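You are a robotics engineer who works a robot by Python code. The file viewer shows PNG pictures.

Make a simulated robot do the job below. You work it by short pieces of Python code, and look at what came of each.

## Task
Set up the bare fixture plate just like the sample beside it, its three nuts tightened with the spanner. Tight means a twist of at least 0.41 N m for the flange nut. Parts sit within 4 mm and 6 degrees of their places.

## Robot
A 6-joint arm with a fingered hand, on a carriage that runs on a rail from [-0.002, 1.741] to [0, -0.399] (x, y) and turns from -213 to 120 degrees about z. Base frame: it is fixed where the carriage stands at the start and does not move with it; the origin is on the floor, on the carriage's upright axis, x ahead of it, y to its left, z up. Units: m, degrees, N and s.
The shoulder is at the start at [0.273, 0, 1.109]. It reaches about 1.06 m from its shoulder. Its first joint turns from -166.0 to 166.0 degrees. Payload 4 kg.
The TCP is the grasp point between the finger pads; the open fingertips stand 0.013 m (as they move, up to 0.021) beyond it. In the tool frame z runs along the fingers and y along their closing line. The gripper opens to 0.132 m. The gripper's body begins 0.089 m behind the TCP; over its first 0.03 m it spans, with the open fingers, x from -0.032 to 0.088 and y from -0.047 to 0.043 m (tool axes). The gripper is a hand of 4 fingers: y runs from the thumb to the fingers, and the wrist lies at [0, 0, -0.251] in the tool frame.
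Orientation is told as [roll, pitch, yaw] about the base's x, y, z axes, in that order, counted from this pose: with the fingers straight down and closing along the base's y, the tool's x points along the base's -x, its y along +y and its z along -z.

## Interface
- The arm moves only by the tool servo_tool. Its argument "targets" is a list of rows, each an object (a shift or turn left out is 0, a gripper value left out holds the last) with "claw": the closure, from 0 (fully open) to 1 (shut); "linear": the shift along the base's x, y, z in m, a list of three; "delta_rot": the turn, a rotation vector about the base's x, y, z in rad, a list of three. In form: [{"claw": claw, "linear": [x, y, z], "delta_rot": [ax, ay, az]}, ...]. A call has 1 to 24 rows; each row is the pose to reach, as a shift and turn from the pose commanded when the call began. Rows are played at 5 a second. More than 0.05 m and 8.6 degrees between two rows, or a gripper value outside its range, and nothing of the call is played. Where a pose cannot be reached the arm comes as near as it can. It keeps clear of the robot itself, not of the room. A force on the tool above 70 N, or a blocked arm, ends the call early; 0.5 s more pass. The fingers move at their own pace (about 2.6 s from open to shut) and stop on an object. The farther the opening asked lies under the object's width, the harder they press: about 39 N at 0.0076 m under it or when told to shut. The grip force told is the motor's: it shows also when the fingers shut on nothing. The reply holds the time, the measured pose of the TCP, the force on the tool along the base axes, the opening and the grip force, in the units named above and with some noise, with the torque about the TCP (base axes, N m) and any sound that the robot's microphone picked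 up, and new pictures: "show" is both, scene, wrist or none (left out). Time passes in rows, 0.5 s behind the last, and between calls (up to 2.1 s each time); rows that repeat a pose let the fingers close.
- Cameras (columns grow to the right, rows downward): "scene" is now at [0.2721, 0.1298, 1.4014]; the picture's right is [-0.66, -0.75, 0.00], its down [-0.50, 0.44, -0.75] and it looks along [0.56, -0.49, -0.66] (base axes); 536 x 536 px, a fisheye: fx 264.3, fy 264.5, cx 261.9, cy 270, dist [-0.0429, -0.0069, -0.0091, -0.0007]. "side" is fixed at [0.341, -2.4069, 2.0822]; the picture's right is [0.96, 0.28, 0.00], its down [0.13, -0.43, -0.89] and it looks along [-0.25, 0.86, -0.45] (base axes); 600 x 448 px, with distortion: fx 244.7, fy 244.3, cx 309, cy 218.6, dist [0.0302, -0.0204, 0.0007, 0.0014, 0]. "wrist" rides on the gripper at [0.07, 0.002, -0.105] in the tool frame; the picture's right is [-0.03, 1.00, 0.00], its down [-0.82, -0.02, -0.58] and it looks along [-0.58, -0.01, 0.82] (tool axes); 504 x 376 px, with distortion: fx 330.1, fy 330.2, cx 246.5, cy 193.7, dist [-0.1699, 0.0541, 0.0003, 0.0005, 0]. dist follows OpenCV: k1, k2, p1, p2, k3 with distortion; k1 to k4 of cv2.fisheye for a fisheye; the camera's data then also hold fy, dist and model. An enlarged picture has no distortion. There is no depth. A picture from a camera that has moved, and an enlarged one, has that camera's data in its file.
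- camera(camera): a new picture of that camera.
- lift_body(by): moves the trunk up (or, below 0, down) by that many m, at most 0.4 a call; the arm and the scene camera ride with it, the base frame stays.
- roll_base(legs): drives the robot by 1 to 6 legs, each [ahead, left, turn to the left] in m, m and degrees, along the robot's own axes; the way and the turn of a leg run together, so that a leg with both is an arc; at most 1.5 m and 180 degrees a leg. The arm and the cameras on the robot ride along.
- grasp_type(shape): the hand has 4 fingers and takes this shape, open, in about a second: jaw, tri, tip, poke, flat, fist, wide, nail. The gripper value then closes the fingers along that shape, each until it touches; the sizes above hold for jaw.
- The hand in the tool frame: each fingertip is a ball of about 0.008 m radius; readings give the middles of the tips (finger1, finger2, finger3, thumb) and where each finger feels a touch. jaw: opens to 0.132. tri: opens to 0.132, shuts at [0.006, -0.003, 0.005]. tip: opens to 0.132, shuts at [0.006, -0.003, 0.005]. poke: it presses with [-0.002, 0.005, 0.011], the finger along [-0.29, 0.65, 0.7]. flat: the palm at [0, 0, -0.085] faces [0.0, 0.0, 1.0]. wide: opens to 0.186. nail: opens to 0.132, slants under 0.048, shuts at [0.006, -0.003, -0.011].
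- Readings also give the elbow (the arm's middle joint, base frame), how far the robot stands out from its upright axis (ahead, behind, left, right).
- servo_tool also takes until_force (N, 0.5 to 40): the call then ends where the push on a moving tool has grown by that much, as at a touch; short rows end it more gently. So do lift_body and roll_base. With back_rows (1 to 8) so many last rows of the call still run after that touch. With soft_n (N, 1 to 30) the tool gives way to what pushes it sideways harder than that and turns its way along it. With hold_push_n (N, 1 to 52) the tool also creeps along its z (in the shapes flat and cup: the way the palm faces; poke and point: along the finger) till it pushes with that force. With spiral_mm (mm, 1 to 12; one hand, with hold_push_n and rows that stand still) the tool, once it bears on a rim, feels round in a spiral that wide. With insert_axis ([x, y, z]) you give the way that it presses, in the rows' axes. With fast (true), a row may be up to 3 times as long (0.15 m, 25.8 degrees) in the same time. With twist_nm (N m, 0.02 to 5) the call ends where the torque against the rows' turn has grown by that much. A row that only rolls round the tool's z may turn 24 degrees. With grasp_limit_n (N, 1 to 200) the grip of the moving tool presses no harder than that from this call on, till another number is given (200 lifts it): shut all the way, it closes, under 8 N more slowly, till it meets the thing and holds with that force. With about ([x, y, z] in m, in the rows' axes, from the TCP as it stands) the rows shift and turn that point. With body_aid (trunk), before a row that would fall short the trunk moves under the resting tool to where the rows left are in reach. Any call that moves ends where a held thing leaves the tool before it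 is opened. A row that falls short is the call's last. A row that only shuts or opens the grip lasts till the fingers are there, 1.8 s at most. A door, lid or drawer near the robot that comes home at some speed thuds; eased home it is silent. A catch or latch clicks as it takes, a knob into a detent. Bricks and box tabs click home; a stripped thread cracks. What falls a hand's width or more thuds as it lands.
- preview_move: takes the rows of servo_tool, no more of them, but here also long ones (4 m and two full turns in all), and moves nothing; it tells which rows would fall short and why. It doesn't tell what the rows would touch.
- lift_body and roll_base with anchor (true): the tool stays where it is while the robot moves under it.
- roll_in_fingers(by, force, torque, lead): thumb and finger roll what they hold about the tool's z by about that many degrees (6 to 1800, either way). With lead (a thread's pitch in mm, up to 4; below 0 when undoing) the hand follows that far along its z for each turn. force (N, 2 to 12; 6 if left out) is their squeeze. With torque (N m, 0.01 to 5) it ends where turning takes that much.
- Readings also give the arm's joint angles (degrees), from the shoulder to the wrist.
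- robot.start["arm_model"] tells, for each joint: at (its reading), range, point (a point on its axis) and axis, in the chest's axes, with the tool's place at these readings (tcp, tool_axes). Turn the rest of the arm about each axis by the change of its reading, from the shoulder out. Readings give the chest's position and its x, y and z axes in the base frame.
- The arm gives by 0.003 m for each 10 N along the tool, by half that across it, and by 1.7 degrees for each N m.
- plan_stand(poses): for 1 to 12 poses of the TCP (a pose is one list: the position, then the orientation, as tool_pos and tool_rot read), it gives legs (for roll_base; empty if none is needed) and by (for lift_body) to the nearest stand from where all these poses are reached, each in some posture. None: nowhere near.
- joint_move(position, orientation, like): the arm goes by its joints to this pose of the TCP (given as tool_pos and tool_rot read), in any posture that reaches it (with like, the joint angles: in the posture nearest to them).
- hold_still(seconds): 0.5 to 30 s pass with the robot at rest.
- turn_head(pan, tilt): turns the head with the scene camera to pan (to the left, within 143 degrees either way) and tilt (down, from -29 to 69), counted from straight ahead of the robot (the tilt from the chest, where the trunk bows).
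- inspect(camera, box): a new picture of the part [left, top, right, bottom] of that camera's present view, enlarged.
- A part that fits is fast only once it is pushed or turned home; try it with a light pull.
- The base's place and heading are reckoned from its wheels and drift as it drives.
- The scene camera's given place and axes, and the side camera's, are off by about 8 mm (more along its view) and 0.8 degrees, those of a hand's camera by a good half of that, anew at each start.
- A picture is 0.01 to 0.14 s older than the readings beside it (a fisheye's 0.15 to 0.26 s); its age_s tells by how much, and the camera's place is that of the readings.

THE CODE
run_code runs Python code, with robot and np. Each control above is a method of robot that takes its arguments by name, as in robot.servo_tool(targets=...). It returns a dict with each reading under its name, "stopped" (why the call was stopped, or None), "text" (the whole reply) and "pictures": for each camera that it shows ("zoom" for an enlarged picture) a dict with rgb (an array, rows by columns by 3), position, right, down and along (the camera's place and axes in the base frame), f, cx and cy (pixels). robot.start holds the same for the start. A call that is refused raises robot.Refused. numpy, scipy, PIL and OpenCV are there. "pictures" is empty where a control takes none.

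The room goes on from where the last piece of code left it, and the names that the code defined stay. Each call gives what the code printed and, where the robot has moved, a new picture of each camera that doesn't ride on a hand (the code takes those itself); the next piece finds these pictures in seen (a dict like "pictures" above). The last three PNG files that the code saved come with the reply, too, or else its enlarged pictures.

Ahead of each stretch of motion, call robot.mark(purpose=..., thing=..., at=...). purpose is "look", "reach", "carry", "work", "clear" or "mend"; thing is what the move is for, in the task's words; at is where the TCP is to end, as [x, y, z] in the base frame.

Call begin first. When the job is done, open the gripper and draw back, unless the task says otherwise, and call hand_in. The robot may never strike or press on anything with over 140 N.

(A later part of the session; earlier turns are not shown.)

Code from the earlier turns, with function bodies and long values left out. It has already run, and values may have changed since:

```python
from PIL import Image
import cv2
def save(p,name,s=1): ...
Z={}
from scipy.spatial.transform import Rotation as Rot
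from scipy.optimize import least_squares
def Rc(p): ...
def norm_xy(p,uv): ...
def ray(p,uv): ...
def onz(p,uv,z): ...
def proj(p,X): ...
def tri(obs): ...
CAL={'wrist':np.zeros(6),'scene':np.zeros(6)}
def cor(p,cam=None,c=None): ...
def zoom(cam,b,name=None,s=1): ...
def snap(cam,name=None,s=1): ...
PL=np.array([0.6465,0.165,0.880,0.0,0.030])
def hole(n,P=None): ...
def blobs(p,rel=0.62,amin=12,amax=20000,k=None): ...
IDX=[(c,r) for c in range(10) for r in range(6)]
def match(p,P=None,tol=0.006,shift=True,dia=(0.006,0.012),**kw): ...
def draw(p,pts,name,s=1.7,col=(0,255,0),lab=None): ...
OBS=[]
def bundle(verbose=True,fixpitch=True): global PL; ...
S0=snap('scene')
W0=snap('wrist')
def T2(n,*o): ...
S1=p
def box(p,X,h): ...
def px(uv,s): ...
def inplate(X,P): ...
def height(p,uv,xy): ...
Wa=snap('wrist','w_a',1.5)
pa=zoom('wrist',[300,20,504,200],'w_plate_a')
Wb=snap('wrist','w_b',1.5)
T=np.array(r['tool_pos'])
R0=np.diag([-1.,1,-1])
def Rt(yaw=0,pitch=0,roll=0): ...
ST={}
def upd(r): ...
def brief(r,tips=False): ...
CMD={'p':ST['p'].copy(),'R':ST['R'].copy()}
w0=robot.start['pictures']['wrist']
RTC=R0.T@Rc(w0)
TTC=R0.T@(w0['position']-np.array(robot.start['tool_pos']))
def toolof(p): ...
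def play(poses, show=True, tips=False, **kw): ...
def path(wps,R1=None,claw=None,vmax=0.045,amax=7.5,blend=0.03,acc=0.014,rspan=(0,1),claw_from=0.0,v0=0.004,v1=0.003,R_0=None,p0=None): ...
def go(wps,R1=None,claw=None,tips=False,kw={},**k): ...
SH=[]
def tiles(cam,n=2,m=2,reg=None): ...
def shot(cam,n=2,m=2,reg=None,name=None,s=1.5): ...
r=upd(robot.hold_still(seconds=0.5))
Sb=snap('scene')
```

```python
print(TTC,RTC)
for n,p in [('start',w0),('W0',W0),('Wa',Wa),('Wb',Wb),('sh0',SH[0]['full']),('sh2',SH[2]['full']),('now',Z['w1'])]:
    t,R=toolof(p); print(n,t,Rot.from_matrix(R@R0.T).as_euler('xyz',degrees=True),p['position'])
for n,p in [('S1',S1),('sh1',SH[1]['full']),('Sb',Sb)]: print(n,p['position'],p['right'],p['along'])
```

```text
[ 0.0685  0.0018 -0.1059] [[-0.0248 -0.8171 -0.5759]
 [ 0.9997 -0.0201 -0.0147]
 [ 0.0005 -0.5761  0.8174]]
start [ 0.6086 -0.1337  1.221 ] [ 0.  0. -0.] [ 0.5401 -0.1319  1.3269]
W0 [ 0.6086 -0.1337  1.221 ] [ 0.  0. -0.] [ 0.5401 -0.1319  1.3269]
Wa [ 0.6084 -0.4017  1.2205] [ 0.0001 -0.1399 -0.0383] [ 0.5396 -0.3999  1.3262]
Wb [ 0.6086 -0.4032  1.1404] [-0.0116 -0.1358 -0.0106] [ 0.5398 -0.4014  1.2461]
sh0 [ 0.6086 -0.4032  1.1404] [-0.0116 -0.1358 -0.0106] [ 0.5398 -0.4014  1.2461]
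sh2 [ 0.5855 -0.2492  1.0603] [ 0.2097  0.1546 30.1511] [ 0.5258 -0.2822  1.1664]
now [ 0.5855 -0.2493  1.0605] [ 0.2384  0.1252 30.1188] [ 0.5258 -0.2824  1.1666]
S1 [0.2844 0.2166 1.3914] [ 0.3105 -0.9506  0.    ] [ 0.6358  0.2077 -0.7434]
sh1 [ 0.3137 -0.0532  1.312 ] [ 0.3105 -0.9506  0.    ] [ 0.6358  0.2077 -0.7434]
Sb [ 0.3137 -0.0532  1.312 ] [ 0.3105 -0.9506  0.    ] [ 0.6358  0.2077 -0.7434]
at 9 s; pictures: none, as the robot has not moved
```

```python
q=cor(Z['w_rack']); Bb=blobs(Z['w_rack'],k=31); X=onz(q,Bb[:,:2],0.877); print(X[np.lexsort((X[:,1],X[:,0].round(2)))],Bb[:,2])
for p in SH[0]['pics'][:3]:
    Bb=blobs(p,k=61)
    if len(Bb): print(onz(cor(p),Bb[:,:2],0.877),Bb[:,2],p['f'])
zoom('wrist',[150,80,350,260],'w2',1.8)
```

```text
[[ 0.5968 -0.3658  0.877 ]
 [ 0.5964 -0.3159  0.877 ]
 [ 0.5961 -0.2659  0.877 ]
 [ 0.5958 -0.2159  0.877 ]
 [ 0.6198 -0.3339  0.877 ]
 [ 0.6176 -0.3299  0.877 ]
 [ 0.6426 -0.4025  0.877 ]
 [ 0.6439 -0.399   0.877 ]
 [ 0.652  -0.4156  0.877 ]
 [ 0.6517 -0.3656  0.877 ]
 [ 0.6514 -0.3156  0.877 ]
 [ 0.651  -0.2656  0.877 ]
 [ 0.6507 -0.2156  0.877 ]] [20.4929 19.8588 19.3427 18.6246 18.0418 20.4889 66.5049 20.7082 47.5219 22.7686 22.1471 21.5169 20.9375]
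[[ 0.6516 -0.5251  0.877 ]] [28.8445] 818.0
[[ 0.6539 -0.4601  0.877 ]
 [ 0.6509 -0.4152  0.877 ]
 [ 0.6506 -0.3653  0.877 ]
 [ 0.6503 -0.3153  0.877 ]
 [ 0.6531 -0.4598  0.877 ]
 [ 0.6434 -0.3913  0.877 ]
 [ 0.6427 -0.3918  0.877 ]
 [ 0.6191 -0.3259  0.877 ]
 [ 0.623  -0.3202  0.877 ]
 [ 0.617  -0.3281  0.877 ]
 [ 0.5979 -0.4161  0.877 ]
 [ 0.5957 -0.3656  0.877 ]
 [ 0.5954 -0.3157  0.877 ]
 [ 0.5981 -0.4164  0.877 ]] [30.2577 28.9829 29.4251 30.7318 71.3871 29.2729 73.3517 33.0825 88.3631 68.9355 27.4234 35.045  36.1837 56.9946] 894.2
[[ 0.6766 -0.0946  0.877 ]
 [ 0.6499 -0.2654  0.877 ]
 [ 0.6496 -0.2155  0.877 ]
 [ 0.646  -0.0949  0.877 ]
 [ 0.5951 -0.2659  0.877 ]
 [ 0.5947 -0.216   0.877 ]] [28.2728 29.1997 30.3777 30.5819 34.2182 35.6421] 817.3
at 9 s; pictures: w2.png
```

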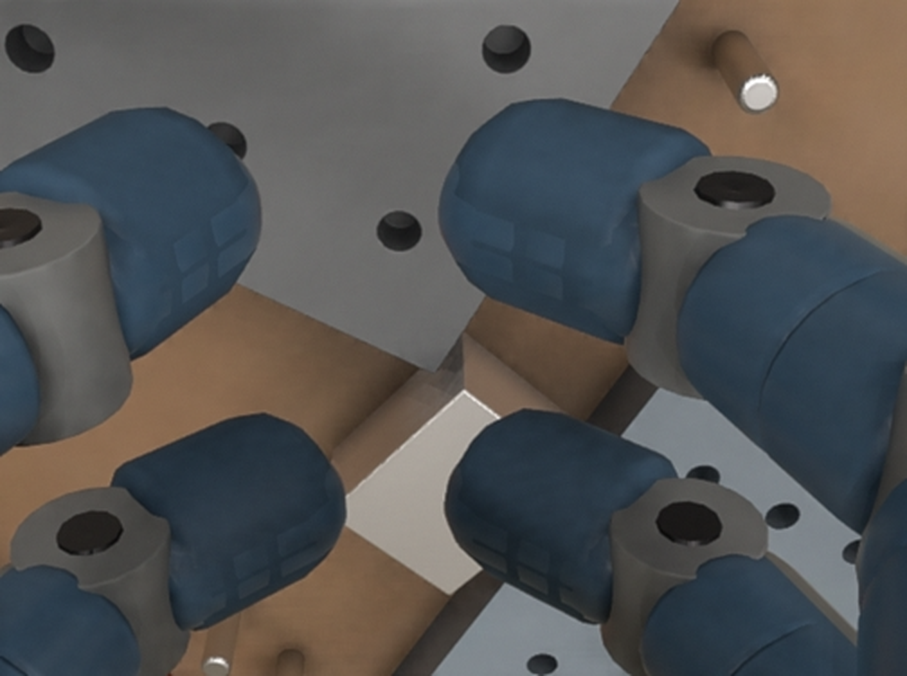

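```python
from scipy.ndimage import map_coordinates, gaussian_filter1d
def gray(p): 
    if '_g' not in p: p['_g']=cv2.GaussianBlur(p['rgb'].astype(np.float32).mean(2),(0,0),0.7)
    return p['_g']
def fit_hole(p,q,X0,r=0.0054,search=0.003,minfrac=0.8):
    g=gray(p); H,W=g.shape; C=np.array(X0,float); th=np.linspace(0,2*np.pi,48,endpoint=False); D=np.c_[np.cos(th),np.sin(th),0*th]
    if (C-q['position'])@q['along']<0.02: return None
    for it,sr in enumerate((search,0.0015,0.001)):
        rr=np.linspace(r-sr,r+sr,41); P3=C+D[:,None]*rr[None,:,None]; uv=proj(q,P3.reshape(-1,3))
        if uv.min()<0 or uv[:,0].max()>W-1 or uv[:,1].max()>H-1: return None
        I=map_coordinates(g,[uv[:,1],uv[:,0]],order=1).reshape(48,41); G=gaussian_filter1d(I,1.5,axis=1,order=1,mode='nearest')
        j=G[:,1:-1].argmax(1)+1; k=np.arange(48); a,b,c=G[k,j-1],G[k,j],G[k,j+1]; jj=j+np.clip(0.5*(a-c)/(a-2*b+c-1e-9),-1,1)
        re=np.interp(jj,np.arange(41),rr); E=C[:2]+D[:,:2]*re[:,None]
        s=least_squares(lambda x:np.r_[np.linalg.norm(E-x[:2],axis=1)-x[2],(x[2]-r)*(5 if it==0 else 0.5)],[C[0],C[1],r],loss='cauchy',f_scale=0.00015,x_scale=1e-3)
        C[:2]=s.x[:2]
    good=np.abs(s.fun[:48])<0.00025
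    ratio=np.median(I[:,2])/np.median(I[:,-2])
    if good.mean()<minfrac or ratio>0.75 or abs(s.x[2]-r)>0.0006: return None
    return proj(q,C)[0],C,s.x[2]
RK=np.array([0.5950,-0.2158,0.877,0.005])
def rhole(i,K=None):
    K=RK if K is None else K; u,v=i[1]*0.055,-i[0]*0.05; ca,sa=np.cos(K[3]),np.sin(K[3])
    return np.array([K[0]+ca*u-sa*v,K[1]+sa*u+ca*v,K[2]])
RIDX=[(c,1) for c in range(7)]+[(c,0) for c in range(4)]
SH=[{'cam':'wrist','full':w0,'pics':[Z['w_plate'],Z['w_parts'],Z['w_rack']],'sess':0},
    {'cam':'scene','full':S0,'pics':[Z[k] for k in('s_plate','c3','c4','c5','c6','c9')],'sess':0},
    {'cam':'scene','full':S1,'pics':[Z['s_plate2']],'sess':0},
    {'cam':'wrist','full':Wa,'pics':[pa],'sess':1}]+SH
SESS=np.zeros(4)
def corS(p,sh):
    q=cor(p,sh['cam']); d=sh.get('d',np.zeros(6)); R=Rot.from_rotvec(d[:3]).as_matrix(); pos=q['position']+d[3:]
    if sh['sess']==0:
        Rs=Rot.from_rotvec([0,0,SESS[3]]).as_matrix(); pos=Rs@(pos-[0.7,-0.1,0])+[0.7,-0.1,0]+SESS[:3]; R=Rs@R
    q['position']=pos; q['right'],q['down'],q['along']=(R@Rc(q)).T; return q
SKIP={(1,3),(5,3),(8,3)}
def detect(sh):
    obs=[]; rad=[]
    for p in sh['pics']:
        q=corS(p,sh); H,W=p['rgb'].shape[:2]
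        for kind,ids,fn in(('p',[i for i in IDX if i not in SKIP],hole),('r',RIDX,rhole)):
            Xs=np.array([fn(i) for i in ids]); uv=proj(q,Xs)
            for i,X,u in zip(ids,Xs,uv):
                if not(0<u[0]<W and 0<u[1]<H): continue
                f=fit_hole(p,q,X)
                if f: obs.append((kind,i,(f[0]-[p['cx'],p['cy']])/p['f'])); rad.append(f[2])
    sh['obs']=obs; return len(obs),(np.median(rad) if rad else 0)
def bundle(verbose=True,sig=(0.1,0.0006)):
    global PL,RK,SESS
    use=[s for s in SH if len(s.get('obs',[]))>=2]
    for s in use:
        o=s['obs']; s['_k']=np.array([x[0]=='p' for x in o]); s['_uv']=np.array([[x[1][1]*0.03,-x[1][0]*0.03] if x[0]=='p' else [x[1][1]*0.055,-x[1][0]*0.05] for x in o]); s['_n']=np.array([x[2] for x in o])
        p=s['pics'][0]; s['_R']=Rc(p); s['_t']=np.array(p['position'])
    def rs(x,s,d):
        c=x[:6] if s['cam']=='wrist' else x[6:12]
        R=Rot.from_rotvec(d[:3]).as_matrix()@s['_R']@Rot.from_rotvec(c[:3]).as_matrix(); t=s['_t']+s['_R']@c[3:]+d[3:]
        if s['sess']==0:
            Rs=Rot.from_rotvec([0,0,x[23]]).as_matrix(); t=Rs@(t-[0.7,-0.1,0])+[0.7,-0.1,0]+x[20:23]; R=Rs@R
        P=np.where(s['_k'][:,None],x[12:16],x[16:20]); ca,sa=np.cos(P[:,3]),np.sin(P[:,3]); u,v=s['_uv'].T
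        X=np.c_[P[:,0]+ca*u-sa*v,P[:,1]+sa*u+ca*v,P[:,2]]; cc=(X-t)@R
        e=((cc[:,:2]/cc[:,2:]-s['_n'])*cc[:,2:]).ravel()/0.00006
        return e/np.sqrt(np.sqrt(1+e*e/4))
    def res(x):
        out=[]
        for k,s in enumerate(use):
            d=x[24+6*k:30+6*k]; out+=[rs(x,s,d),d[:3]/np.radians(sig[0]),d[3:]/sig[1]]
        out+=[x[:3]/np.radians(.5),x[3:6]/.004,x[6:9]/np.radians(.7),x[9:12]/.007,x[20:24]/[.004,.004,.0003,.005]]
        return np.concatenate(out)
    x0=np.concatenate([CAL['wrist'],CAL['scene'],PL[:4],RK,SESS]+[s.get('d',np.zeros(6)) for s in use])
    so=least_squares(res,x0,x_scale=1e-3,max_nfev=15); x=so.x
    CAL['wrist']=x[:6].copy();CAL['scene']=x[6:12].copy();PL=np.r_[x[12:16],0.03];RK=x[16:20].copy();SESS=x[20:24].copy()
    for k,s in enumerate(use): s['d']=x[24+6*k:30+6*k].copy()
    if verbose:
        sd=np.sqrt(np.diag(np.linalg.inv(so.jac.T@so.jac)))
        print('wrist',np.degrees(x[:3]),x[3:6]*1e3,'sd',np.degrees(sd[:3]).round(2),(sd[3:6]*1e3).round(2),'\nscene',np.degrees(x[6:9]),x[9:12]*1e3,'\nPL',PL,(sd[12:16]*1e3).round(2),'RK',RK,'SESS',SESS)
        if verbose>1:
            for s in use: print(s['cam'],len(s['obs']),np.degrees(s['d'][:3]).round(2),(s['d'][3:]*1e3).round(2),rs(x,s,s['d']).std().round(2))
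for it in range(2):
    print([detect(s) for s in SH]); bundle(2)
```

```text
[(54, np.float64(0.005044574631729437)), (45, np.float64(0.005235116321396028)), (2, np.float64(0.005042279896958747)), (13, np.float64(0.005039534183942431)), (13, np.float64(0.005821887021086882)), (57, np.float64(0.005192586667554769)), (19, np.float64(0.005195539994927886))]
wrist [-0.7169  0.406  -0.2042] [ 4.7525 -1.4932 -0.4047] sd [0.06 0.13 0.18] [1.38 2.2  2.86] 
scene [-0.7575  1.0236  0.9097] [-4.2321 -6.2663 -3.3204] 
PL [0.6451 0.167  0.8855 0.0007 0.03  ] [1.66 1.76 3.41 3.82] RK [ 0.5954 -0.218   0.8781  0.0008] SESS [-0.0004  0.0003 -0.0002  0.0003]
wrist 54 [ 0.03 -0.14  0.  ] [ 0.19  0.11 -0.5 ] 0.86
scene 45 [ 0.04 -0.07  0.03] [-0.23  0.09 -0.34] 1.16
scene 2 [-0.05 -0.03 -0.07] [ 0.04 -0.2   0.12] 0.13
wrist 13 [-0.    0.01  0.04] [ 0.27 -0.32  0.34] 0.93
wrist 13 [0.01 0.03 0.03] [0.21 0.19 0.22] 0.62
scene 57 [-0.04  0.04  0.02] [0.19 0.38 0.23] 0.8
wrist 19 [-0.06  0.04 -0.05] [-0.66 -0.25 -0.07] 0.57
[(55, np.float64(0.0050391230539752925)), (44, np.float64(0.005492024287920177)), (1, np.float64(0.005022297065069378)), (12, np.float64(0.0053861014964271745)), (13, np.float64(0.005828170534445812)), (59, np.float64(0.005191926900277025)), (19, np.float64(0.005168918897285365))]
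wrist [-0.7306  0.3903 -0.1988] [ 4.7007 -1.5865 -0.2525] sd [0.06 0.14 0.18] [1.43 2.23 2.87] 
scene [-0.7641  0.9887  0.9094] [-4.2488 -6.266  -2.98  ] 
PL [0.6453 0.1669 0.8853 0.0006 0.03  ] [1.73 1.82 3.41 3.83] RK [ 0.5956 -0.218   0.8779  0.0006] SESS [-0.0003  0.0006 -0.0002  0.0004]
wrist 55 [ 0.04 -0.14 -0.  ] [ 0.2  -0.05 -0.51] 0.9
scene 44 [ 0.02 -0.05 -0.01] [-0.2   0.05 -0.28] 1.18
wrist 12 [-0.02  0.    0.04] [ 0.19 -0.13  0.38] 0.9
wrist 13 [0.01 0.03 0.03] [0.21 0.23 0.21] 0.6
scene 59 [-0.06  0.02 -0.01] [0.18 0.18 0.3 ] 0.83
wrist 19 [-0.06  0.05 -0.05] [-0.56 -0.27 -0.08] 0.58
at 9 s; pictures: none, as the robot has not moved
```

```python
TTC_doc=np.array([0.07,0.002,-0.105])
def toolcam(p,c=None):
    # the wrist picture with its camera given in the tool frame
    q=dict(p); q['position']=TTC.copy(); q['right'],q['down'],q['along']=RTC.T; return cor(q,'wrist',c)
def sph(q,C,r,n=60):
    d=np.array(C)-q['position']; L=np.linalg.norm(d); d/=L; a=np.cross(d,[0.3,0.5,0.81]); a/=np.linalg.norm(a); b=np.cross(d,a)
    th=np.linspace(0,2*np.pi,n); rr=r*np.sqrt(1-(r/L)**2)
    return C-d*r*r/L+rr*(np.outer(np.cos(th),a)+np.outer(np.sin(th),b))
def over(p,q,curves,name,s=1.8,cols=None):
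    im=cv2.resize(p['rgb'],None,fx=s,fy=s,interpolation=cv2.INTER_CUBIC)
    for i,c in enumerate(curves):
        u=(proj(q,c)+.5)*s-.5; col=(cols[i] if cols else (0,255,0))
        if np.abs(u).max()>20000: continue
        if len(u)==1: cv2.circle(im,tuple((u[0]*16).astype(int)),24,col,-1,cv2.LINE_AA,4)
        else: cv2.polylines(im,[(u*16).astype(np.int32)],False,col,1,cv2.LINE_AA,4)
    if name: Image.fromarray(im).save(name+'.png')
    return im
tips=np.array(ST['r']['fingertips']); q=toolcam(Z['w2'])
over(Z['w2'],q,[sph(q,t,0.008) for t in tips]+[[t] for t in tips],'o1')
tips0=np.array(robot.start['fingertips']); q=toolcam(W0)
over(W0,q,[sph(q,t,0.008) for t in tips0]+[[t] for t in tips0],'o2')
Sb=snap('scene'); p=zoom('scene',box(Sb,ST['p']+[0,0,0.0],0.05),'hand'); q=corS(p,SH[5]); t,R=toolof(Z['w1'])
over(p,q,[sph(q,t+R@x,0.008) for x in tips],'o3',1.6)
```

```text
at 9 s; pictures: o2.png, hand.png, o3.png
```

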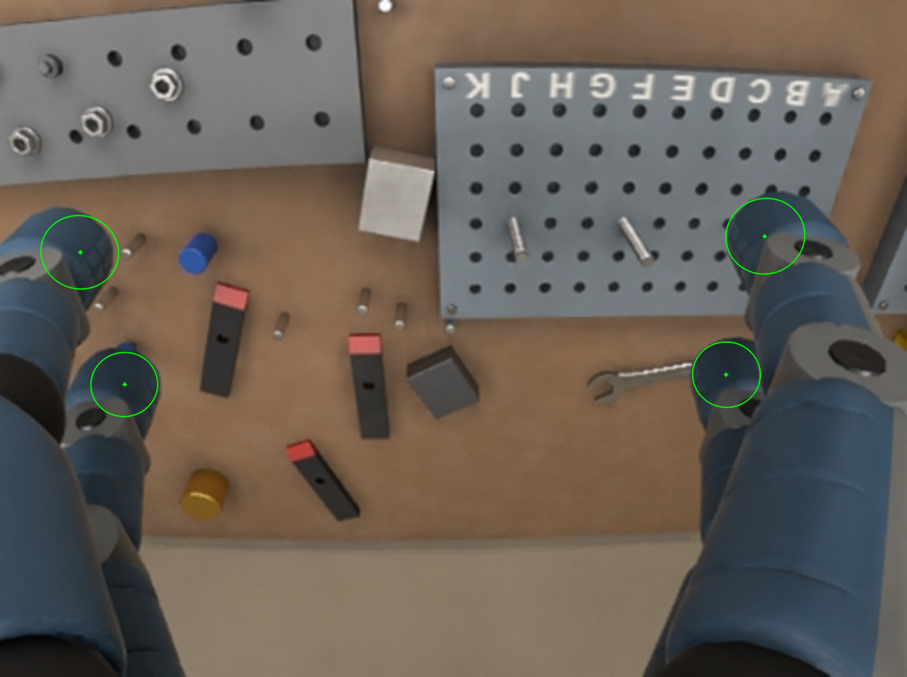

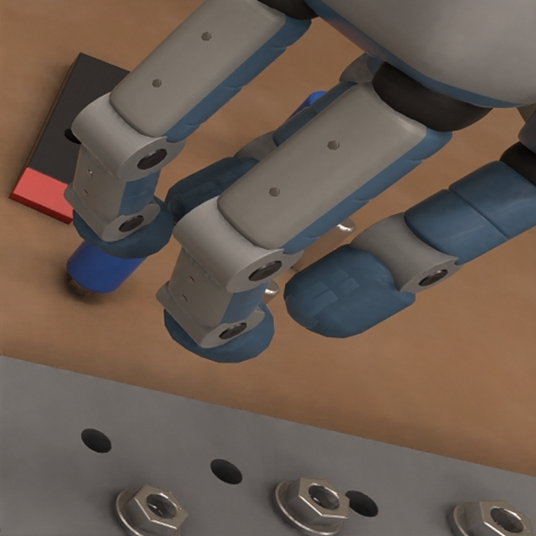

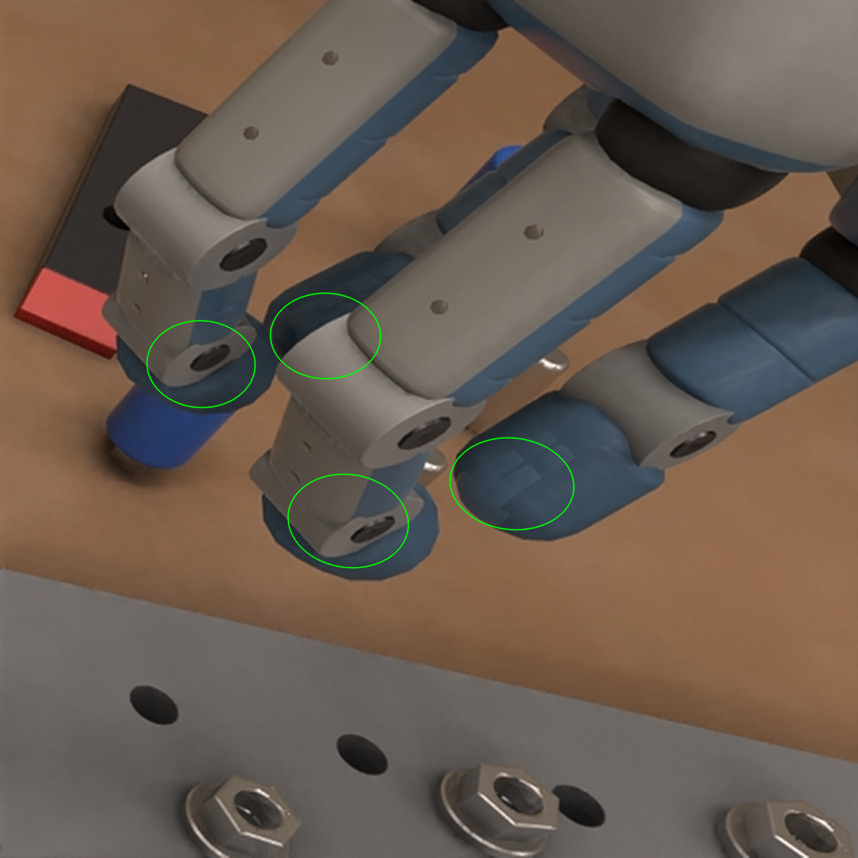

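View /workdir/runs/start0/o1.png

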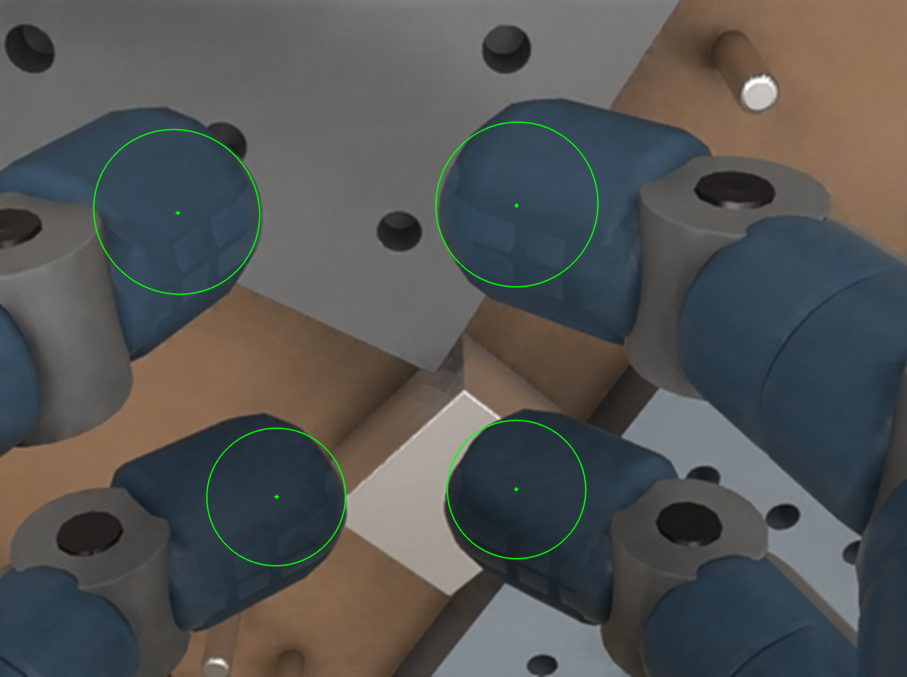

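```python
c1,c2,c3,c4,c5,c6=[corS(Z[k],SH[1]) for k in('c1','c2','c3','c4','c5','c6')]; wp_=corS(Z['w_parts'],SH[0]); wr=corS(Z['w_rack'],SH[0])
wb=corS(Wb,SH[4]); w1=corS(Z['w1'],SH[6]); w2=corS(Z['w2'],SH[6])
PT={}
PT['A']=T2('pinA top',(c1,(166,530),1.6),(wp_,(356,324),1.7))
PT['B']=T2('pinB top',(c1,(625,502),1.6),(wp_,(113,198),1.7),(wb,(371,245),1.5))
PT['C']=T2('pinC top',(c1,(607,381),1.6),(wp_,(67,280),1.7),(wb,(322,296),1.5))
PT['D']=T2('pinD top',(c2,(497,574),1.6),(wp_,(483,289),1.7))
PT['E']=T2('pinE top',(c2,(379,592),1.6),(wp_,(537,311),1.7))
PT['F']=T2('pinF top',(c2,(242,651),1.6),(wp_,(610,317),1.7))
PT['G']=T2('pinG top',(c3,(123,682),1.6),(wr,(798,62),1.7),(w2,(759,93),1.8))
PT['H']=T2('pinH top',(c1,(707,170),1.6),(wb,(200,356),1.5))
PO={}
PO['mid']=T2('post mid top',(c1,(474,551),1.6),(wp_,(224,212),1.7))
PO['tall']=T2('post tall top',(c1,(481,257),1.6),(wb,(323,363),1.5))
PO['short']=T2('post short top',(c3,(369,571),1.6),(w1,(381,39),1.5))
BR=T2('brass',(c1,(60,104),1.6),(wp_,(233,583),1.7),(wb,(361,473),1.5))
T2('strap1 hole',(c1,(282,485),1.6),(wp_,(271,330),1.7))
T2('strap2 hole',(c2,(332,471),1.6),(wp_,(492,399),1.7))
T2('strap3 hole',(c2,(277,221),1.6),(wp_,(418,540),1.7))
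T2('alu c',(c4,(232,329),1.6),(wp_,(566,187),1.7)); T2('alu c',(c4,(423,260),1.6),(wp_,(477,170),1.7))
T2('dark c',(c2,(7,572),1.6),(wp_,(653,420),1.7)); T2('dark c',(c2,(94,478),1.6),(wp_,(591,447),1.7))
def onplane(q,uv,n,d):
    r_=ray(q,uv)[0]; return q['position']+r_*(d-q['position']@n)/(r_@n)
q=toolcam(Z['w1'])
for uv in[(488,192),(610,273),(192,209)]: print(onplane(q,px(uv,1.5),np.array([1,0,0]),0.027))
for uv in[(470,329),(228,332),(133,427)]: print(onplane(q,px(uv,1.5),np.array([1,0,0]),-0.009))
```

```text
pinA top [ 0.8326 -0.2786  0.8959] 0.4
pinB top [ 0.7487 -0.398   0.8926] 0.9
pinC top [ 0.8001 -0.4425  0.8932] 1.0
pinD top [ 0.8098 -0.2001  0.8945] 0.0
pinE top [ 0.8261 -0.1691  0.8948] 0.3
pinF top [ 0.8325 -0.1254  0.8931] 0.4
pinG top [ 0.5718 -0.1647  0.8938] 0.1
pinH top [ 0.8743 -0.5715  0.8922] 1.1
post mid top [ 0.7511 -0.3328  0.9057] 0.1
post tall top [ 0.8659 -0.4454  0.9105] 0.4
post short top [ 0.5507 -0.2547  0.8944] 0.5
brass [ 1.0671 -0.4157  0.899 ] 1.5
strap1 hole [ 0.8528 -0.3425  0.8715] 0.3
strap2 hole [ 0.9126 -0.2065  0.8716] 0.2
strap3 hole [ 1.0543 -0.2773  0.8707] 0.5
alu c [ 0.7461 -0.1487  0.8926] 0.1
alu c [ 0.7352 -0.1964  0.8922] 0.3
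dark c [ 0.9245 -0.0975  0.8824] 0.2
dark c [ 0.9457 -0.1402  0.8847] 0.1
[ 0.027   0.0304 -0.012 ]
[ 0.027   0.0442 -0.0423]
[ 0.027  -0.0298 -0.017 ]
[-0.009  0.03  -0.013]
[-0.009  -0.03   -0.0128]
[-0.009  -0.0437 -0.0429]
at 9 s; pictures: none, as the robot has not moved
```

```python
ZT=0.860
OB={}
def cyl(n,xy,r,z0,z1): OB[n]=('c',np.array(xy[:2],float),r,z0,z1)
def obox(n,xy,yaw,lx,ly,z0,z1): OB[n]=('b',np.array(xy[:2],float),(np.radians(yaw),lx/2,ly/2),z0,z1)
def sdf(o,X):
    d=X[:,:2]-o[1]
    if o[0]=='c': h=np.linalg.norm(d,axis=1)-o[2]
    else:
        a,lx,ly=o[2]; u=np.abs(d@[np.cos(a),np.sin(a)])-lx; v=np.abs(d@[-np.sin(a),np.cos(a)])-ly
        h=np.hypot(np.maximum(u,0),np.maximum(v,0))+np.minimum(np.maximum(u,v),0)
    z=np.maximum(X[:,2]-o[4],o[3]-X[:,2])
    return np.hypot(np.maximum(h,0),np.maximum(z,0))+np.minimum(np.maximum(h,z),0)
def fixed():
    obox('table',(0.83,0.05),0,0.62,1.28,0.8,ZT)
    obox('plate',(hole('A1')+hole('K6'))/2+[-0.005,0,0],np.degrees(PL[3]),0.206,0.315,ZT,PL[2])
    obox('rack',(0.6235,-0.368),0,0.104,0.352,ZT,RK[2])
    for h,z in(('B4',0.052),('F4',0.068),('J4',0.060)): cyl('stud'+h,hole(h),0.005,PL[2],PL[2]+z)
fixed()
for k,v in PT.items(): cyl('pin'+k,v,0.005,ZT,ZT+0.034)
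for k,h in(('short',0.036),('mid',0.044),('tall',0.052)): cyl('post'+k,PO[k],0.012,ZT,ZT+h)
cyl('brass',BR,0.0245,ZT,ZT+0.04)
obox('alu',(0.712,-0.166),-12.6,0.059,0.049,ZT,ZT+0.032); obox('dark',(0.908,-0.132),26,0.059,0.049,ZT,ZT+0.024)
obox('strap1',(0.862,-0.345),-15,0.128,0.03,ZT,ZT+0.012); obox('strap2',(0.922,-0.205),6,0.128,0.03,ZT,ZT+0.012); obox('strap3',(1.063,-0.272),28,0.128,0.03,ZT,ZT+0.012)
obox('spanner',(0.866,0.11),97,0.21,0.03,ZT,ZT+0.01)
for i,xy in enumerate([(0.617,-0.329),(0.641,-0.393),(0.652,-0.461)]): cyl(f'nut{i+1}',xy,0.0125,RK[2],RK[2]+0.013)
def handpts(ys=(0.0135,0.014,-0.014,-0.020)):
    P=[]
    for x,y in zip((0.018,-0.018,-0.018,0.018),ys):
        s=np.sign(y); a=abs(y); k=np.clip((0.074-a)/0.06,0,1.1)
        ch=np.array([[a,0.005],[a+0.016*k+0.002,-0.0125-0.005*(1-k)],[0.044+(a-0.014)*0.45,-0.0425],[0.035,-0.09]])
        for i in range(3):
            for t in np.linspace(0,1,7)[:-1]:
                c=ch[i]*(1-t)+ch[i+1]*t; r=0.008 if i==0 and t<0.3 else 0.0095
                for dx in(-1,1): P.append([x+dx*(0.0105-r),s*c[0],c[1],r])
    for x in(-0.02,0.02):
        for y in(-0.03,0,0.03): P.append([x,y,-0.105,0.017])
    for y in(-0.012,0.012): P.append([0.074,y,-0.11,0.018])
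    return np.array(P)
def clear(p,R,ys=(0.0135,0.014,-0.014,-0.020),skip=(),n=3):
    Hp=handpts(ys); X=p+Hp[:,:3]@R.T
    d=sorted((round(float((sdf(o,X)-Hp[:,3]).min()*1000),1),k) for k,o in OB.items() if k not in skip)
    return d[:n]
PP=np.array([0.018,-0.0035,0.004])
def tcp(X,R,pp=None): return np.array(X,float)-R@(PP if pp is None else pp)
for k,v in PT.items():
    print(k,[(y,clear(tcp([v[0],v[1],0.888],Rt(y)),Rt(y),skip=('pin'+k,),n=1)[0]) for y in(-90,-60,-30,0,20,40,50,65)])
R=Rt(50); X=np.r_[PT['G'][:2],0.916]
robot.mark(purpose='reach',thing='locating pin',at=list(tcp(np.r_[PT['G'][:2],0.888],R)))
go([tcp(X+[0,0,0.06],R),tcp(X,R)],R,rspan=(0,0.8),blend=0.06,tips=True)
shot('wrist',3,3,name='w1')
```

```text
A [(-90, (7.1, 'strap1')), (-60, (8.5, 'strap1')), (-30, (16.8, 'strap1')), (0, (19.0, 'table')), (20, (17.6, 'strap2')), (40, (14.3, 'strap2')), (50, (16.6, 'strap2')), (65, (18.2, 'pinD'))]
B [(-90, (6.9, 'pinC')), (-60, (12.8, 'pinC')), (-30, (15.1, 'postmid')), (0, (7.5, 'postmid')), (20, (4.8, 'postmid')), (40, (-6.9, 'postmid')), (50, (-6.3, 'postmid')), (65, (1.6, 'postmid'))]
C [(-90, (5.2, 'posttall')), (-60, (-4.8, 'posttall')), (-30, (-0.0, 'posttall')), (0, (8.3, 'posttall')), (20, (2.3, 'posttall')), (40, (-4.2, 'posttall')), (50, (-1.1, 'posttall')), (65, (8.3, 'posttall'))]
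D [(-90, (15.5, 'pinE')), (-60, (3.6, 'pinE')), (-30, (-5.2, 'pinE')), (0, (1.7, 'pinE')), (20, (-5.4, 'pinE')), (40, (-8.6, 'pinE')), (50, (-2.9, 'pinE')), (65, (-4.0, 'pinE'))]
E [(-90, (-10.5, 'pinD')), (-60, (4.0, 'pinD')), (-30, (-3.9, 'pinD')), (0, (1.3, 'pinF')), (20, (3.2, 'pinF')), (40, (-8.3, 'pinF')), (50, (-10.7, 'pinF')), (65, (-6.8, 'pinF'))]
F [(-90, (-6.4, 'pinE')), (-60, (-6.1, 'pinE')), (-30, (-5.0, 'dark')), (0, (-1.8, 'dark')), (20, (-5.0, 'dark')), (40, (-5.9, 'plate')), (50, (-6.3, 'plate')), (65, (-6.3, 'plate'))]
G [(-90, (1.1, 'rack')), (-60, (1.1, 'rack')), (-30, (1.1, 'rack')), (0, (6.1, 'rack')), (20, (6.1, 'plate')), (40, (7.9, 'rack')), (50, (9.3, 'rack')), (65, (8.3, 'plate'))]
H [(-90, (19.0, 'table')), (-60, (19.0, 'table')), (-30, (19.0, 'table')), (0, (19.0, 'table')), (20, (19.0, 'table')), (40, (19.0, 'table')), (50, (19.0, 'table')), (65, (19.0, 'table'))]
t 10.5 pos [0.5814, -0.1486, 0.9212] rot [-0.1, 0.0, 50.0] F [1.0, 0.5, 0.0] T [-0.01, -0.02, 0.02] w 0.023 gf 0.0 stop None
   tips [[0.0177, 0.0183, 0.0047], [-0.0178, 0.0195, 0.0047], [-0.0176, -0.0184, 0.0052], [0.0175, -0.0201, 0.0055]] joints [-23.7, 1.4, 0.0, 142.5, -0.1, 36.0, -116.2] 
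   joints allow a turn about the tool's z of: [290.0, -50.0]
at 11 s; pictures: scene, side, w1.png
```

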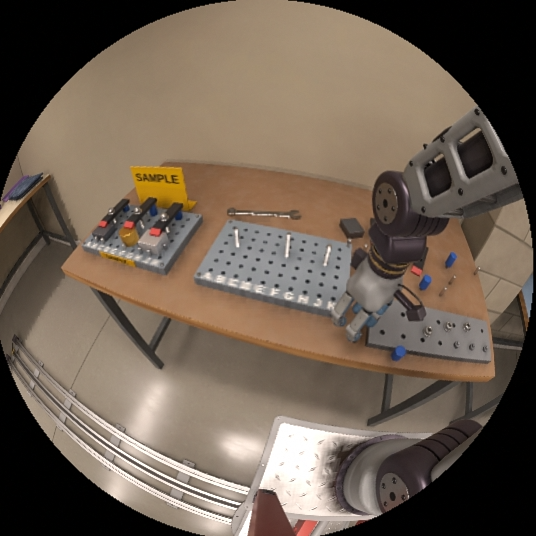

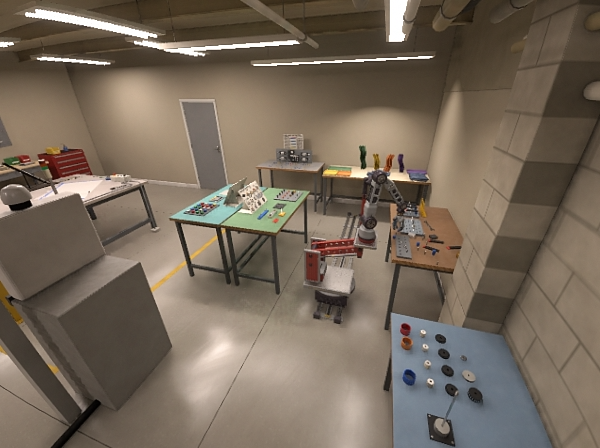

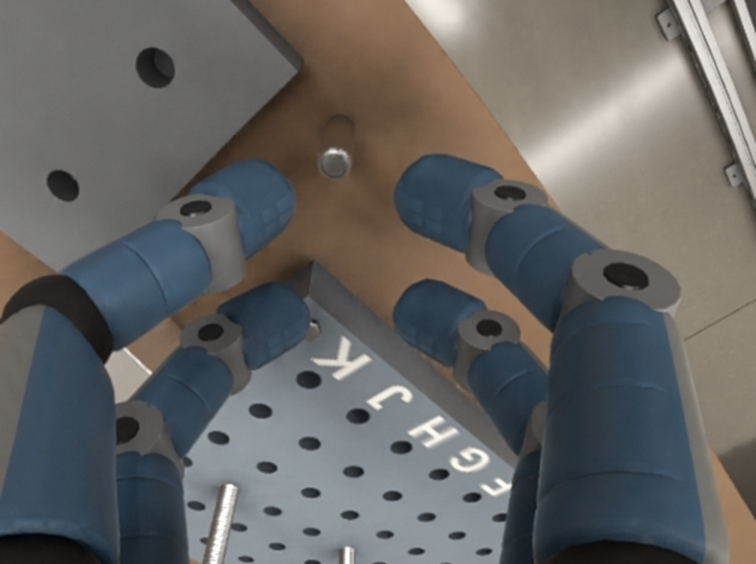

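```python
PP=np.array([0.018,-0.0003,0.005])
print(detect(SH[-1])); bundle(2)
def colr(p):
    if '_c' not in p: p['_c']=cv2.GaussianBlur(p['rgb'].astype(np.float32),(0,0),0.8)
    return p['_c']
def edgefit(views,model,x0,sig,ws=(10,5,3,2),mask=None,gmin=1.0,verbose=False):
    # views: list of (p,q); model(x,q)-> list of 3D polylines
    x=np.array(x0,float); sig=np.array(sig,float)
    def pts(x,q):
        cs=model(x,q); P=np.concatenate([0.5*(c[1:]+c[:-1]) for c in cs]); T=np.concatenate([c[1:]-c[:-1] for c in cs]); return P,T
    for w in ws:
        data=[]
        for p,q in views:
            P,T=pts(x,q); u=proj(q,P); t=proj(q,P+T*0.01)-u; t/=np.linalg.norm(t,axis=1,keepdims=True)+1e-12; n=np.c_[-t[:,1],t[:,0]]
            I=colr(p); H,W=I.shape[:2]; s=np.arange(-w-1.5,w+1.51,0.5); G=0
            V=0
            for o in(-1.5,0,1.5):
                S=u[:,None]+n[:,None]*s[None,:,None]+t[:,None]*o
                V=V+np.stack([map_coordinates(I[...,c],[S[...,1],S[...,0]],order=1,mode='nearest') for c in range(3)],-1)/3
            G=np.linalg.norm(gaussian_filter1d(V,1.2,axis=1,order=1,mode='nearest'),axis=2)*2
            Gw=G*np.exp(-0.5*(s/(w*1.0))**2); j=Gw[:,2:-2].argmax(1)+2; k=np.arange(len(u))
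            for _ in range(3): j=np.clip(j+np.stack([G[k,j-1],G[k,j],G[k,j+1]]).argmax(0)-1,1,len(s)-2)
            a,b,c=G[k,j-1],G[k,j],G[k,j+1]; off=s[j]+0.5*np.clip(0.5*(a-c)/(a-2*b+c-1e-9),-1,1)
            ok=(b>gmin)&(u[:,0]>2)&(u[:,1]>2)&(u[:,0]<W-3)&(u[:,1]<H-3)&(b>=a)&(b>=c)
            if mask is not None: ok&=mask(p,q,P,u)
            data.append((q,n,u+n*off[:,None],ok*np.minimum(1,b/4)**0.5))
        def res(y):
            out=[]
            for q,n,e,wt in data:
                d=((proj(q,pts(y,q)[0])-e)*n).sum(1); sc=max(0.6,w/4); out.append(wt*np.sign(d)*np.sqrt(np.log1p((d/sc)**2)))
            return np.concatenate(out+[(y-x0)/sig])
        so=least_squares(res,x,x_scale=sig,max_nfev=20); x=so.x
    d=np.concatenate([(((proj(q,pts(x,q)[0])-e)*n).sum(1))[wt>0] for q,n,e,wt in data])
    return x,(round(float((np.abs(d)<1.2).mean()),2) if len(d) else 0,len(d))
def frame(ax):
    ax=np.array(ax,float); ax/=np.linalg.norm(ax); a=np.cross([0,1,0],ax); a/=np.linalg.norm(a); return a,np.cross(ax,a),ax
def cylcurves(q,top,ax,r,L,ch=0.001,parts='stb',side=(0,1),n=14):
    # ax points from the bottom to the top
    _,_,ax=frame(ax); top=np.array(top,float); d=q['position']-top; d=d-ax*(d@ax); D=np.linalg.norm(d); a=d/D; b=np.cross(ax,a); al=np.arccos(min(0.999,r/D)); cs=[]
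    ring=lambda c,rr,th: c+rr*(np.outer(np.cos(th),a)+np.outer(np.sin(th),b))
    if 's' in parts:
        for sg in(1,-1):
            e=r*(np.cos(al)*a+sg*np.sin(al)*b); cs.append(np.array([top-ax*t+e for t in np.linspace(ch+side[0]*(L-2*ch),ch+side[1]*(L-2*ch),n)]))
    if 't' in parts:
        el=np.arctan2((q['position']-top)@ax,D); th=np.linspace(al,2*np.pi-al,n+4)
        nn=np.arctan2(-np.cos(th)*np.sin(el),np.cos(el)*1.0); k=np.clip(np.cos(nn),0,1); kk=np.clip(np.abs(np.sin(nn)),0,1)
        cs.append(np.array([top-ax*ch*(1-kk[i]*0.75)+(r-ch*(1-k[i])*0.75-ch*0.0)*(np.cos(t)*a+np.sin(t)*b) for i,t in enumerate(th)]))
    if 'T' in parts: cs.append(ring(top,r-ch,np.linspace(0,2*np.pi,2*n)))
    if 'b' in parts: cs.append(ring(top-ax*(L-ch),r,np.linspace(-al,al,n)))
    return cs
def wz(X,h,name=None):
    f=snap('wrist'); return zoom('wrist',box(f,X,h),name)
def sz(X,h,name=None):
    f=snap('scene'); return zoom('scene',box(f,X,h),name)
p=wz(PT['G']-[0,0,0.015],0.025,'g'); q=corS(p,SH[-1])
mod=lambda x,q: cylcurves(q,[x[0],x[1],0.894],[0,0,1],0.005,0.034,parts='st')
x,qual=edgefit([(p,q)],mod,PT['G'][:2],[.003,.003],ws=(20,10,5,3)); print(x,qual,PT['G'])
over(p,q,cylcurves(q,[x[0],x[1],0.894],[0,0,1],0.005,0.034,parts='stTb'),'o1')
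save(p,'o2.png',1.8)
print(toolof(p),CMD['p'],ST['p'])
```

```text
(22, np.float64(0.005198218507438197))
wrist [-0.715   0.3387 -0.1245] [ 4.3249 -2.5453 -1.0228] sd [0.05 0.13 0.17] [1.15 2.06 2.8 ] 
scene [-0.7649  1.0669  0.9881] [-4.2642 -5.8621 -3.4242] 
PL [ 0.6452  0.1663  0.8853 -0.0014  0.03  ] [1.69 1.53 3.35 3.62] RK [ 0.5946 -0.2186  0.8779 -0.0013] SESS [ 0.      0.0004 -0.0002  0.0005]
wrist 55 [ 0.04 -0.16 -0.03] [ 0.32  0.05 -0.57] 0.9
scene 44 [ 0.02 -0.05 -0.02] [-0.33 -0.06 -0.24] 1.18
wrist 12 [-0.02 -0.01  0.02] [ 0.19 -0.2   0.35] 0.9
wrist 13 [0.01 0.02 0.01] [0.21 0.15 0.16] 0.6
scene 59 [-0.05  0.03 -0.01] [0.15 0.34 0.25] 0.83
wrist 19 [-0.05  0.04 -0.07] [-0.7   0.25 -0.15] 0.57
wrist 22 [-0.04  0.04  0.08] [ 0.18 -0.52  0.21] 0.2
[ 0.5711 -0.1653] (0.79, 43) [ 0.5718 -0.1647  0.8938]
(array([ 0.5808, -0.1466,  0.9198]), array([[-0.6436, -0.7654,  0.0021],
       [-0.7654,  0.6436,  0.0019],
       [-0.0028, -0.0004, -1.    ]])) [ 0.5807 -0.1487  0.92  ] [ 0.5814 -0.1486  0.9212]
at 11 s; pictures: g.png, o1.png, o2.png
```

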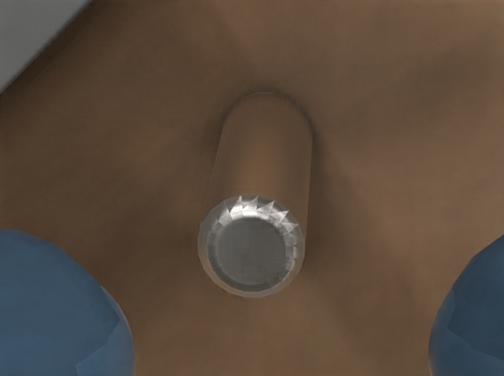

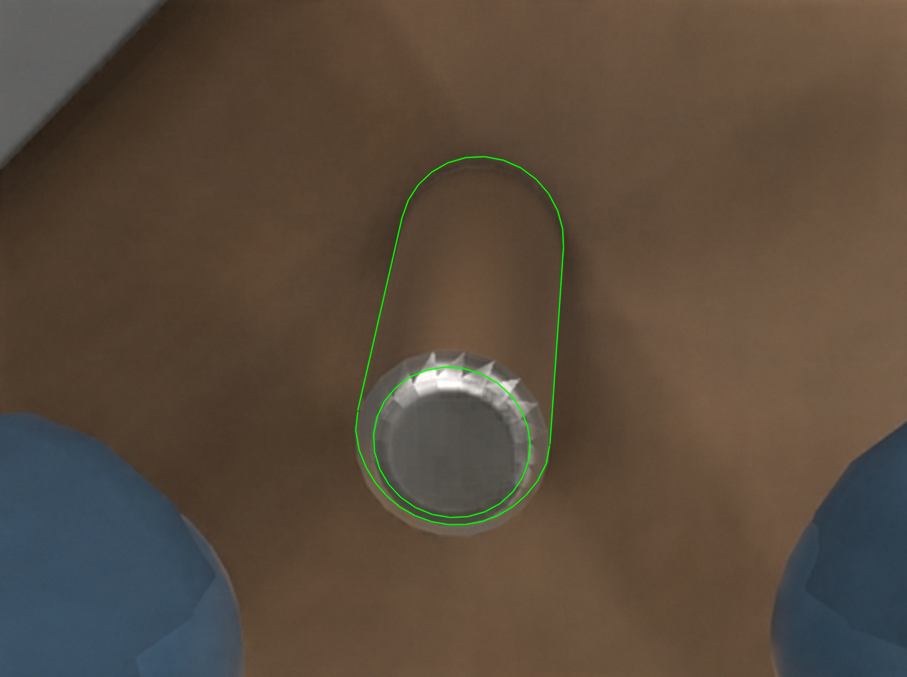

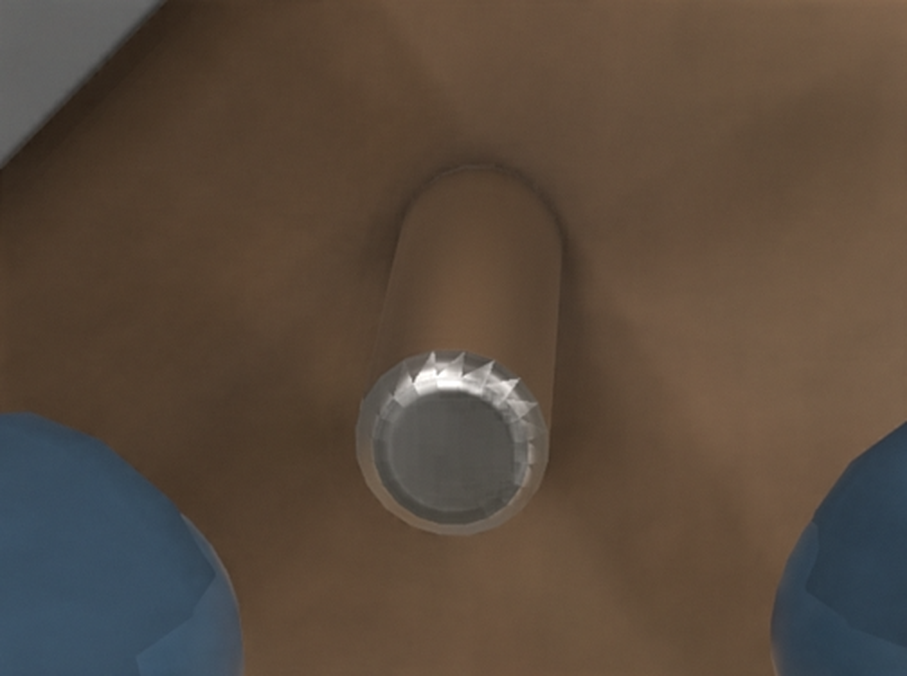

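```python
def pincurves(q,top,ax,r=0.005,L=0.034,ch=0.0016,parts='sRb',side=(0,1),n=14):
    cs=cylcurves(q,top,ax,r,L,ch,parts.replace('R',''),side,n)
    if 'R' in parts:
        a,b,ax=frame(ax); th=np.linspace(0,2*np.pi,2*n+5); cs.append(np.array(top)-ax*ch+r*(np.outer(np.cos(th),a)+np.outer(np.sin(th),b)))
    return cs
mod=lambda x,q: pincurves(q,[x[0],x[1],x[2]],[0,0,1],L=x[2]-ZT)
x,qual=edgefit([(p,q)],mod,np.r_[PT['G'][:2],0.894],[.003,.003,.001],ws=(20,10,5,3),gmin=0.5); print(x,qual)
over(p,q,mod(x,q),'o1')
def tool_est(p,sh):
    t,R=toolof(p); d=sh.get('d',np.zeros(6)); Rd=Rot.from_rotvec(d[:3]).as_matrix(); R2=Rd@R
    return np.array(p['position'])+d[3:]-R2@TTC,R2
t,R=tool_est(p,SH[-1]); print(t,R.T@(x-t))
goal=tcp([x[0],x[1],x[2]-0.006],R); dl=goal-t; print('shift',dl)
P1=CMD['p']+dl
go([P1+[0,0,0.016],P1],vmax=0.012,blend=0.008)
pre=zoom('wrist',[170,70,300,180],'pre')
r=play([(P1,CMD['R'],1.0)]*3,grasp_limit_n=7,tips=True)
post=zoom('wrist',[170,70,300,180],'post')
Image.fromarray(np.hstack([pre['rgb'],post['rgb']])).resize((1512,564)).save('o2.png')
sz(PT['G'],0.04,'o3')
```

```text
[ 0.5717 -0.1649  0.8941] (0.93, 71)
[ 0.5808 -0.1472  0.9199] [ 0.0195 -0.0044  0.0259]
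shift [ 0.0022 -0.0037 -0.0269]
t 11.6 pos [0.5839, -0.1522, 0.8932] rot [-0.1, -0.1, 50.0] F [0.3, 0.3, -0.5] T [0.02, 0.0, -0.01] w 0.023 gf 0.0 stop None 
   joints allow a turn about the tool's z of: [290.0, -50.0]
t 13.3 pos [0.5837, -0.1524, 0.8934] rot [-0.1, -0.1, 50.0] F [0.1, 0.1, 0.9] T [0.0, -0.01, 0.01] w 0.0011 gf 7.3 stop None
   tips [[0.0179, 0.0111, 0.0047], [-0.0189, 0.0056, 0.0045], [-0.018, -0.0057, 0.0038], [0.0181, -0.0087, 0.0061]] joints [-22.8, 5.2, 0.0, 144.2, -0.1, 30.5, -117.1] 
   mean force: [-0.02, -0.11, 0.16] 
   touch: [[0.0173, 0.0062, 0.005], -, -, [0.0173, -0.0042, 0.0061]] 
   joints allow a turn about the tool's z of: [290.0, -50.0]
at 13 s; pictures: scene, side, post.png, o2.png, o3.png
```

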